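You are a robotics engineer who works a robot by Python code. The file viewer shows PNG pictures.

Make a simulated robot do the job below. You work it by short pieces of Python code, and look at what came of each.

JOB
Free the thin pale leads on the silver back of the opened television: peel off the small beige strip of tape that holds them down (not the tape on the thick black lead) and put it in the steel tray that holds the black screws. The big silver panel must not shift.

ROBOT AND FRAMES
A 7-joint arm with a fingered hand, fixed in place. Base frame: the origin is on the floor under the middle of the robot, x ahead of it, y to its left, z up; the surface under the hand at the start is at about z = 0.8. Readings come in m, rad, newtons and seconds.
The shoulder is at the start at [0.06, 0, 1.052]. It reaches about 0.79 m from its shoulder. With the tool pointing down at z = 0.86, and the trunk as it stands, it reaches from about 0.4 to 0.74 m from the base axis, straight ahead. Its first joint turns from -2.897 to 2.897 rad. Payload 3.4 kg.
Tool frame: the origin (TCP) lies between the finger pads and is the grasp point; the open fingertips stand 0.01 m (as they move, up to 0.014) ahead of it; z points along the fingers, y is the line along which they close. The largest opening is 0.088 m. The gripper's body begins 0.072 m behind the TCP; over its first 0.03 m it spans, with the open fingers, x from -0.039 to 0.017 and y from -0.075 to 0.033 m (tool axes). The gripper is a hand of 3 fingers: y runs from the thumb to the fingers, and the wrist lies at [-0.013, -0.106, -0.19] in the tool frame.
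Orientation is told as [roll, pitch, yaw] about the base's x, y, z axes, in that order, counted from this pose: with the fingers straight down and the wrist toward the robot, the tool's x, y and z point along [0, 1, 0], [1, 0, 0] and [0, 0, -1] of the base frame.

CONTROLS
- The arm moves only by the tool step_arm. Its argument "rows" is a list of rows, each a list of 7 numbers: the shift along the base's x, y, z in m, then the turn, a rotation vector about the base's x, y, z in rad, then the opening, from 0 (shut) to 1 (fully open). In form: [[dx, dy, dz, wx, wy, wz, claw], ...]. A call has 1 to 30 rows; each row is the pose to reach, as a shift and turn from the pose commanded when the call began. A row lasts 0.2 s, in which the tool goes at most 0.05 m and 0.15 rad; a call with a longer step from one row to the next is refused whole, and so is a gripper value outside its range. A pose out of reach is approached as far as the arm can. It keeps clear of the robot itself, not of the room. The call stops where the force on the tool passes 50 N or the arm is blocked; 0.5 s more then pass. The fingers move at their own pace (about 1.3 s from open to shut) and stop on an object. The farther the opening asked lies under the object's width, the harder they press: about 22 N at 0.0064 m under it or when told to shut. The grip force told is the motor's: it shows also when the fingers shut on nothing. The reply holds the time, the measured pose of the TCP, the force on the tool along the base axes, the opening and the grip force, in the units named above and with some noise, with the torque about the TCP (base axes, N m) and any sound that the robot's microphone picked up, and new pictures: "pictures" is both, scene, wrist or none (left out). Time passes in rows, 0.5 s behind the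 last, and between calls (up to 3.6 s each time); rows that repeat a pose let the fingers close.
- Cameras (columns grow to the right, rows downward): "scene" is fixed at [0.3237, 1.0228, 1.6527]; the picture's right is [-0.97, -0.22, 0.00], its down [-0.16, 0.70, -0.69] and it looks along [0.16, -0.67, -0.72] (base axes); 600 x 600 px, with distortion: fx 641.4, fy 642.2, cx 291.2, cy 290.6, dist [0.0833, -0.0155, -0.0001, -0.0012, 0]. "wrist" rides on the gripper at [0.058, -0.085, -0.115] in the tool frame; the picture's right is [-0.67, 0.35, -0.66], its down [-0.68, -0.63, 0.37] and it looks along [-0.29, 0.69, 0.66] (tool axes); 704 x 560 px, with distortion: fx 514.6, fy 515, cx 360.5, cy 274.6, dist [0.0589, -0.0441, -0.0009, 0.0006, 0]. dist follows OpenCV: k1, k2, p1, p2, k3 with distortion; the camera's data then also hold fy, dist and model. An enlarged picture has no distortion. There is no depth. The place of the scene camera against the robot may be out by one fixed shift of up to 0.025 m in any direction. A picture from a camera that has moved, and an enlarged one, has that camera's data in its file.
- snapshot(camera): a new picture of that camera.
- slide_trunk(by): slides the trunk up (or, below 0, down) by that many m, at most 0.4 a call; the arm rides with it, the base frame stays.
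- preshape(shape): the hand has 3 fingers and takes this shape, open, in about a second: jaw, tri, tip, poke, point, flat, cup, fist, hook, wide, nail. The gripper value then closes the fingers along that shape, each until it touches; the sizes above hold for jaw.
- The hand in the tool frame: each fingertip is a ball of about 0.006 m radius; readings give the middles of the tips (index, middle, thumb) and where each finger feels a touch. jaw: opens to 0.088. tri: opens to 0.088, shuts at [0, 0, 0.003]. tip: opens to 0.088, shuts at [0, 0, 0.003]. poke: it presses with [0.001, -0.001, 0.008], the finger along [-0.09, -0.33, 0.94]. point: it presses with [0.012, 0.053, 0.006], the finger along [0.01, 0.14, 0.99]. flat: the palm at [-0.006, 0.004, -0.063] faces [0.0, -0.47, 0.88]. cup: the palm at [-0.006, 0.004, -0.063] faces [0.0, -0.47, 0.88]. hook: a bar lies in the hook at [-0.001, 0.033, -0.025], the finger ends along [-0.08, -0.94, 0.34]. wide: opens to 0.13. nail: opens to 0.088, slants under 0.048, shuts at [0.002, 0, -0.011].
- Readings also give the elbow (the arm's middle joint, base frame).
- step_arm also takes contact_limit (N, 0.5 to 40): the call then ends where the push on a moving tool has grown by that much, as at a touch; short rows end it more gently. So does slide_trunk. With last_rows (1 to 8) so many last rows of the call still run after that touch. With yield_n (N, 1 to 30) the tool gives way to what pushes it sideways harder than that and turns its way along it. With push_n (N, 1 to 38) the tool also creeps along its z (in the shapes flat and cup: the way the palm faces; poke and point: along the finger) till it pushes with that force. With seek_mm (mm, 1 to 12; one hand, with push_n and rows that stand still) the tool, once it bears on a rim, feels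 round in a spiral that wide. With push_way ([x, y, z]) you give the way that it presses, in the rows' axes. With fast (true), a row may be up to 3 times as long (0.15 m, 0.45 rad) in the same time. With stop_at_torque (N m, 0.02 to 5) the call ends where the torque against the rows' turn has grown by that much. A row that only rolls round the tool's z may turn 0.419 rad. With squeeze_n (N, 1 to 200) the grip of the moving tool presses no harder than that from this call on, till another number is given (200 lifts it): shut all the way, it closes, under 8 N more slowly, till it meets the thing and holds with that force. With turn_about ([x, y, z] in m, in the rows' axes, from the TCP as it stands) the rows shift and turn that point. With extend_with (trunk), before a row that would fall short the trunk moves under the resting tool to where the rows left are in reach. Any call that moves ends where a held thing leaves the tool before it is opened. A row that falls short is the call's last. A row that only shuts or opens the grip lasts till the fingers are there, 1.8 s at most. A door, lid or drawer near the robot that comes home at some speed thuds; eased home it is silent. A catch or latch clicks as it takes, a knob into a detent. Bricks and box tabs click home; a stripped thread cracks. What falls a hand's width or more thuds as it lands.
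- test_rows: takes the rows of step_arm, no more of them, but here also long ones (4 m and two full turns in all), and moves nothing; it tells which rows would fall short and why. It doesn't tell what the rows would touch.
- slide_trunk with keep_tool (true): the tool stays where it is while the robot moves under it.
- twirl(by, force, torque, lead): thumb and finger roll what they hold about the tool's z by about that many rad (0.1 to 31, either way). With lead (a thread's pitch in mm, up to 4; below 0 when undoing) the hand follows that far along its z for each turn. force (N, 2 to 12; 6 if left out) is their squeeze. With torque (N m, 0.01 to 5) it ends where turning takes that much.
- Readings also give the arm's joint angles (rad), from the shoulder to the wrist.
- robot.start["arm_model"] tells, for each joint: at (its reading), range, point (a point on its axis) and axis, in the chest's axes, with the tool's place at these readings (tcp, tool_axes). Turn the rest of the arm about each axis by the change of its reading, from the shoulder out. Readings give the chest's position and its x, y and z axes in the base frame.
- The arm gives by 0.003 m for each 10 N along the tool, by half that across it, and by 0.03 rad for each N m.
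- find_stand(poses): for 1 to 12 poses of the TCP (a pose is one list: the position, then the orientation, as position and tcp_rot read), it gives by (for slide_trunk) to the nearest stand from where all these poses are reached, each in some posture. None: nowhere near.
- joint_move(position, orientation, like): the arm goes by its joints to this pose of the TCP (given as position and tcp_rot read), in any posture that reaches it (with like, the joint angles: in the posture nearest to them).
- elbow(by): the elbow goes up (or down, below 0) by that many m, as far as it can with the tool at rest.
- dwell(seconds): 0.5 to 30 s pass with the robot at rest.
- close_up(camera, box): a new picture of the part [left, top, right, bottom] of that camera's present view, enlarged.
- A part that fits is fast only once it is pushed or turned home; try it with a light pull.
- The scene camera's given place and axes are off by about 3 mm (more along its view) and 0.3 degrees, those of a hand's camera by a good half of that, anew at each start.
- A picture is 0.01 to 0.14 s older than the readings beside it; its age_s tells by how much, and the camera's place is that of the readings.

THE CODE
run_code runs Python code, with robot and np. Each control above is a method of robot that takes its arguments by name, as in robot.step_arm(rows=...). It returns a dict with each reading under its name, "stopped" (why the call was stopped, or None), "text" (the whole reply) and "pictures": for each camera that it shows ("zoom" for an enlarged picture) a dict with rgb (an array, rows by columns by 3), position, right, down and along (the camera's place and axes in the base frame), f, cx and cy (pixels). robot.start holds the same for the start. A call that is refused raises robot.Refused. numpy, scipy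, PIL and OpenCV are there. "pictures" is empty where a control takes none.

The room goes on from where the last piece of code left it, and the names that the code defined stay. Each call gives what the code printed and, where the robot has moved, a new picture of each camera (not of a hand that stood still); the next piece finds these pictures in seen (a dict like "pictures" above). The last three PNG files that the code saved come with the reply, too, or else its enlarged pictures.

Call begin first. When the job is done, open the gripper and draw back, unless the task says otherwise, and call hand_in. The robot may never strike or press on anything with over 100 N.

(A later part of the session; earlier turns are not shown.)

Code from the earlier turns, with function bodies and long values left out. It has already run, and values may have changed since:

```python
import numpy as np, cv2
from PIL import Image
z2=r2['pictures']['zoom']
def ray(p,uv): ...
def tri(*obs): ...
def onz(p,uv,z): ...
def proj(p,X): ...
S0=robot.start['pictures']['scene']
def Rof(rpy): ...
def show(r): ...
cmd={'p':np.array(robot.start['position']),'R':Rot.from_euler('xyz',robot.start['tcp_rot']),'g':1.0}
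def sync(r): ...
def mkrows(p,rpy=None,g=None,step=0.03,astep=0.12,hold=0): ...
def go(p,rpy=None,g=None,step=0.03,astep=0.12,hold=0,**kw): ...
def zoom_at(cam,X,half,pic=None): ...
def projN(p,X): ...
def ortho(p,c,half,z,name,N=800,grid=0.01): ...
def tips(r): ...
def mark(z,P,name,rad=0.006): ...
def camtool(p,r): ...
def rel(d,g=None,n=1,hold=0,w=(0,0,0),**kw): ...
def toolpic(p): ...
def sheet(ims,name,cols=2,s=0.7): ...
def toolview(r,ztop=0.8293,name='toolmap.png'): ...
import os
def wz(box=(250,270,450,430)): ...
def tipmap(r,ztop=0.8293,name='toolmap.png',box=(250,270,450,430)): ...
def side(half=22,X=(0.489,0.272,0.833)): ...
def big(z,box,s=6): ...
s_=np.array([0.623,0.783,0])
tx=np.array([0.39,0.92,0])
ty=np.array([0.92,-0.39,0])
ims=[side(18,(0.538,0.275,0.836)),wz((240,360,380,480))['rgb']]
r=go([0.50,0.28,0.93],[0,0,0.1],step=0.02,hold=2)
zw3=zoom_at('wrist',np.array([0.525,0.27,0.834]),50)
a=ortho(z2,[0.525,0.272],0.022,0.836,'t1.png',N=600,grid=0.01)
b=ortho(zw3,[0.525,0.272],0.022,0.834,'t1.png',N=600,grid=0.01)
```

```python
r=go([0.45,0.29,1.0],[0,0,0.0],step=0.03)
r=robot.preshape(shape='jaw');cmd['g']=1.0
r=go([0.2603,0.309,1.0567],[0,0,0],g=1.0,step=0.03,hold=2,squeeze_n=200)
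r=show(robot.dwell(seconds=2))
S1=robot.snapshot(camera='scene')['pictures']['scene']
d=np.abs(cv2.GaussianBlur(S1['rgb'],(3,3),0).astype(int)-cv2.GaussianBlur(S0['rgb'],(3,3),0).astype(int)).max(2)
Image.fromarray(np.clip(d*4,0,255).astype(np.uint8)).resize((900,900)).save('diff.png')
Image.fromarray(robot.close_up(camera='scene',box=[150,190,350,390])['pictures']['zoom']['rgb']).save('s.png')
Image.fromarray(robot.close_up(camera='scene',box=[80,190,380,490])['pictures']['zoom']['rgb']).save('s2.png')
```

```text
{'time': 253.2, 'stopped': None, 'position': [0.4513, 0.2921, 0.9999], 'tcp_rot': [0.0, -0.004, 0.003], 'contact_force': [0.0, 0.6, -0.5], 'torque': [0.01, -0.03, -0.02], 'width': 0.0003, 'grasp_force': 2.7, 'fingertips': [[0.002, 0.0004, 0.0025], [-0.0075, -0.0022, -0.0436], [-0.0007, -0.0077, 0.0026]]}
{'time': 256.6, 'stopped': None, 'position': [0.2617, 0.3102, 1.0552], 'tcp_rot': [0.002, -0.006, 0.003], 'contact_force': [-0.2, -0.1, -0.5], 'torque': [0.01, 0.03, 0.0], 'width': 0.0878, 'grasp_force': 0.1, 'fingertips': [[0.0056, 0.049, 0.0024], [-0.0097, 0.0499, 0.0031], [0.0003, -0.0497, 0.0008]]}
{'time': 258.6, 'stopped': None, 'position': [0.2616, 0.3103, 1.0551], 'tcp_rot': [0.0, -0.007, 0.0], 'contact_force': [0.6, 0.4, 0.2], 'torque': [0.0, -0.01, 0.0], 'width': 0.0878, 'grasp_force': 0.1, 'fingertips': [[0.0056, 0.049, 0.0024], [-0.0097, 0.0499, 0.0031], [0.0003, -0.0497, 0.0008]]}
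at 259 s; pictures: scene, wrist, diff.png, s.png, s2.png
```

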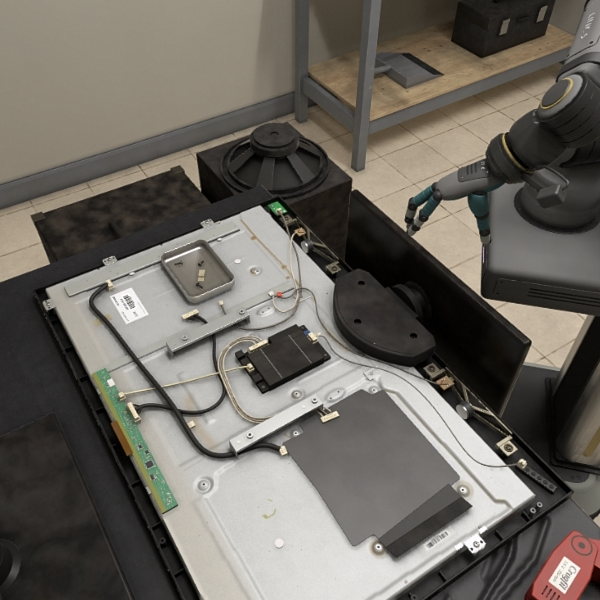

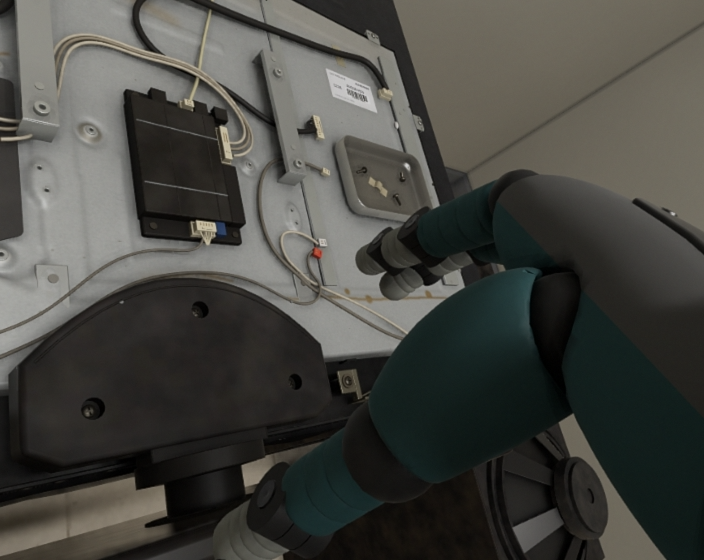

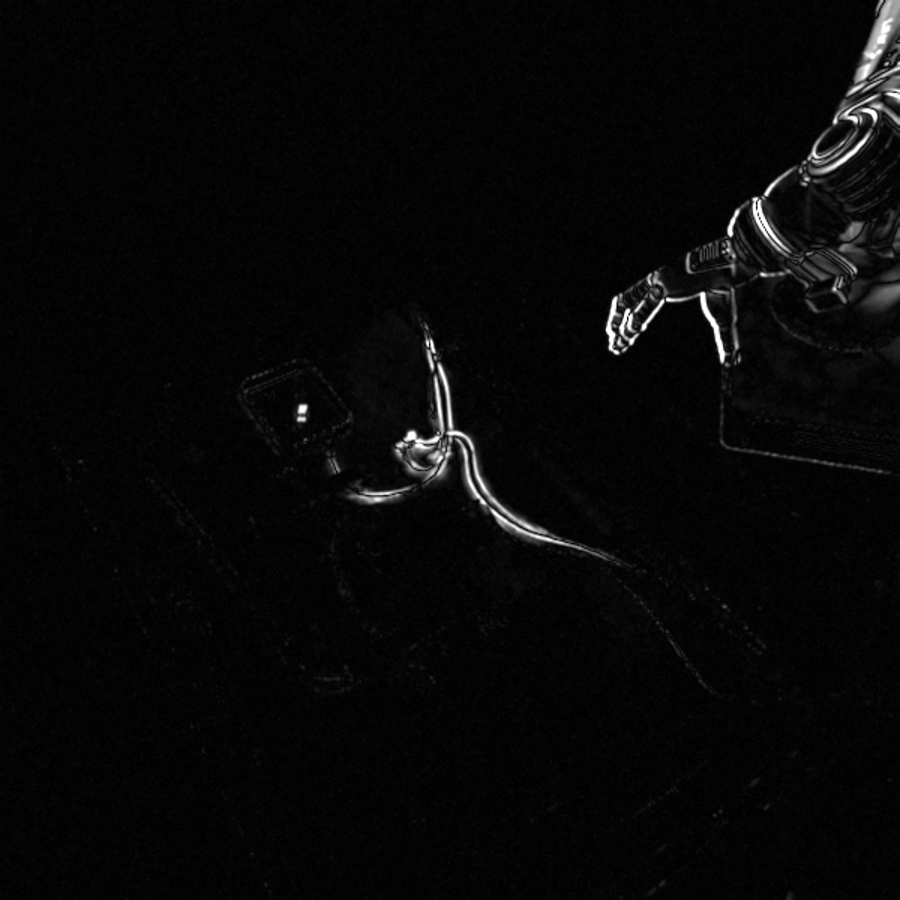

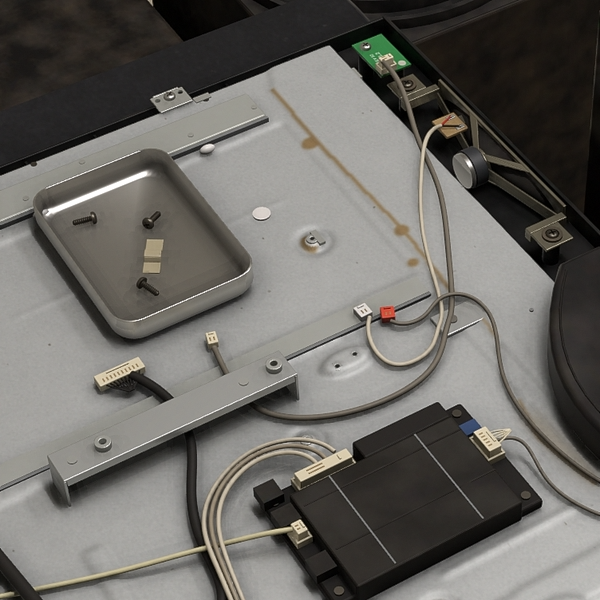

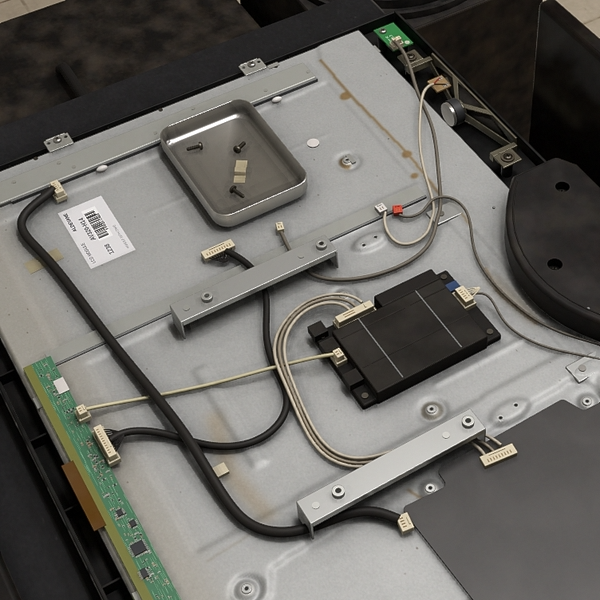

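Request:
hand_in()

```text
Handed in.
```

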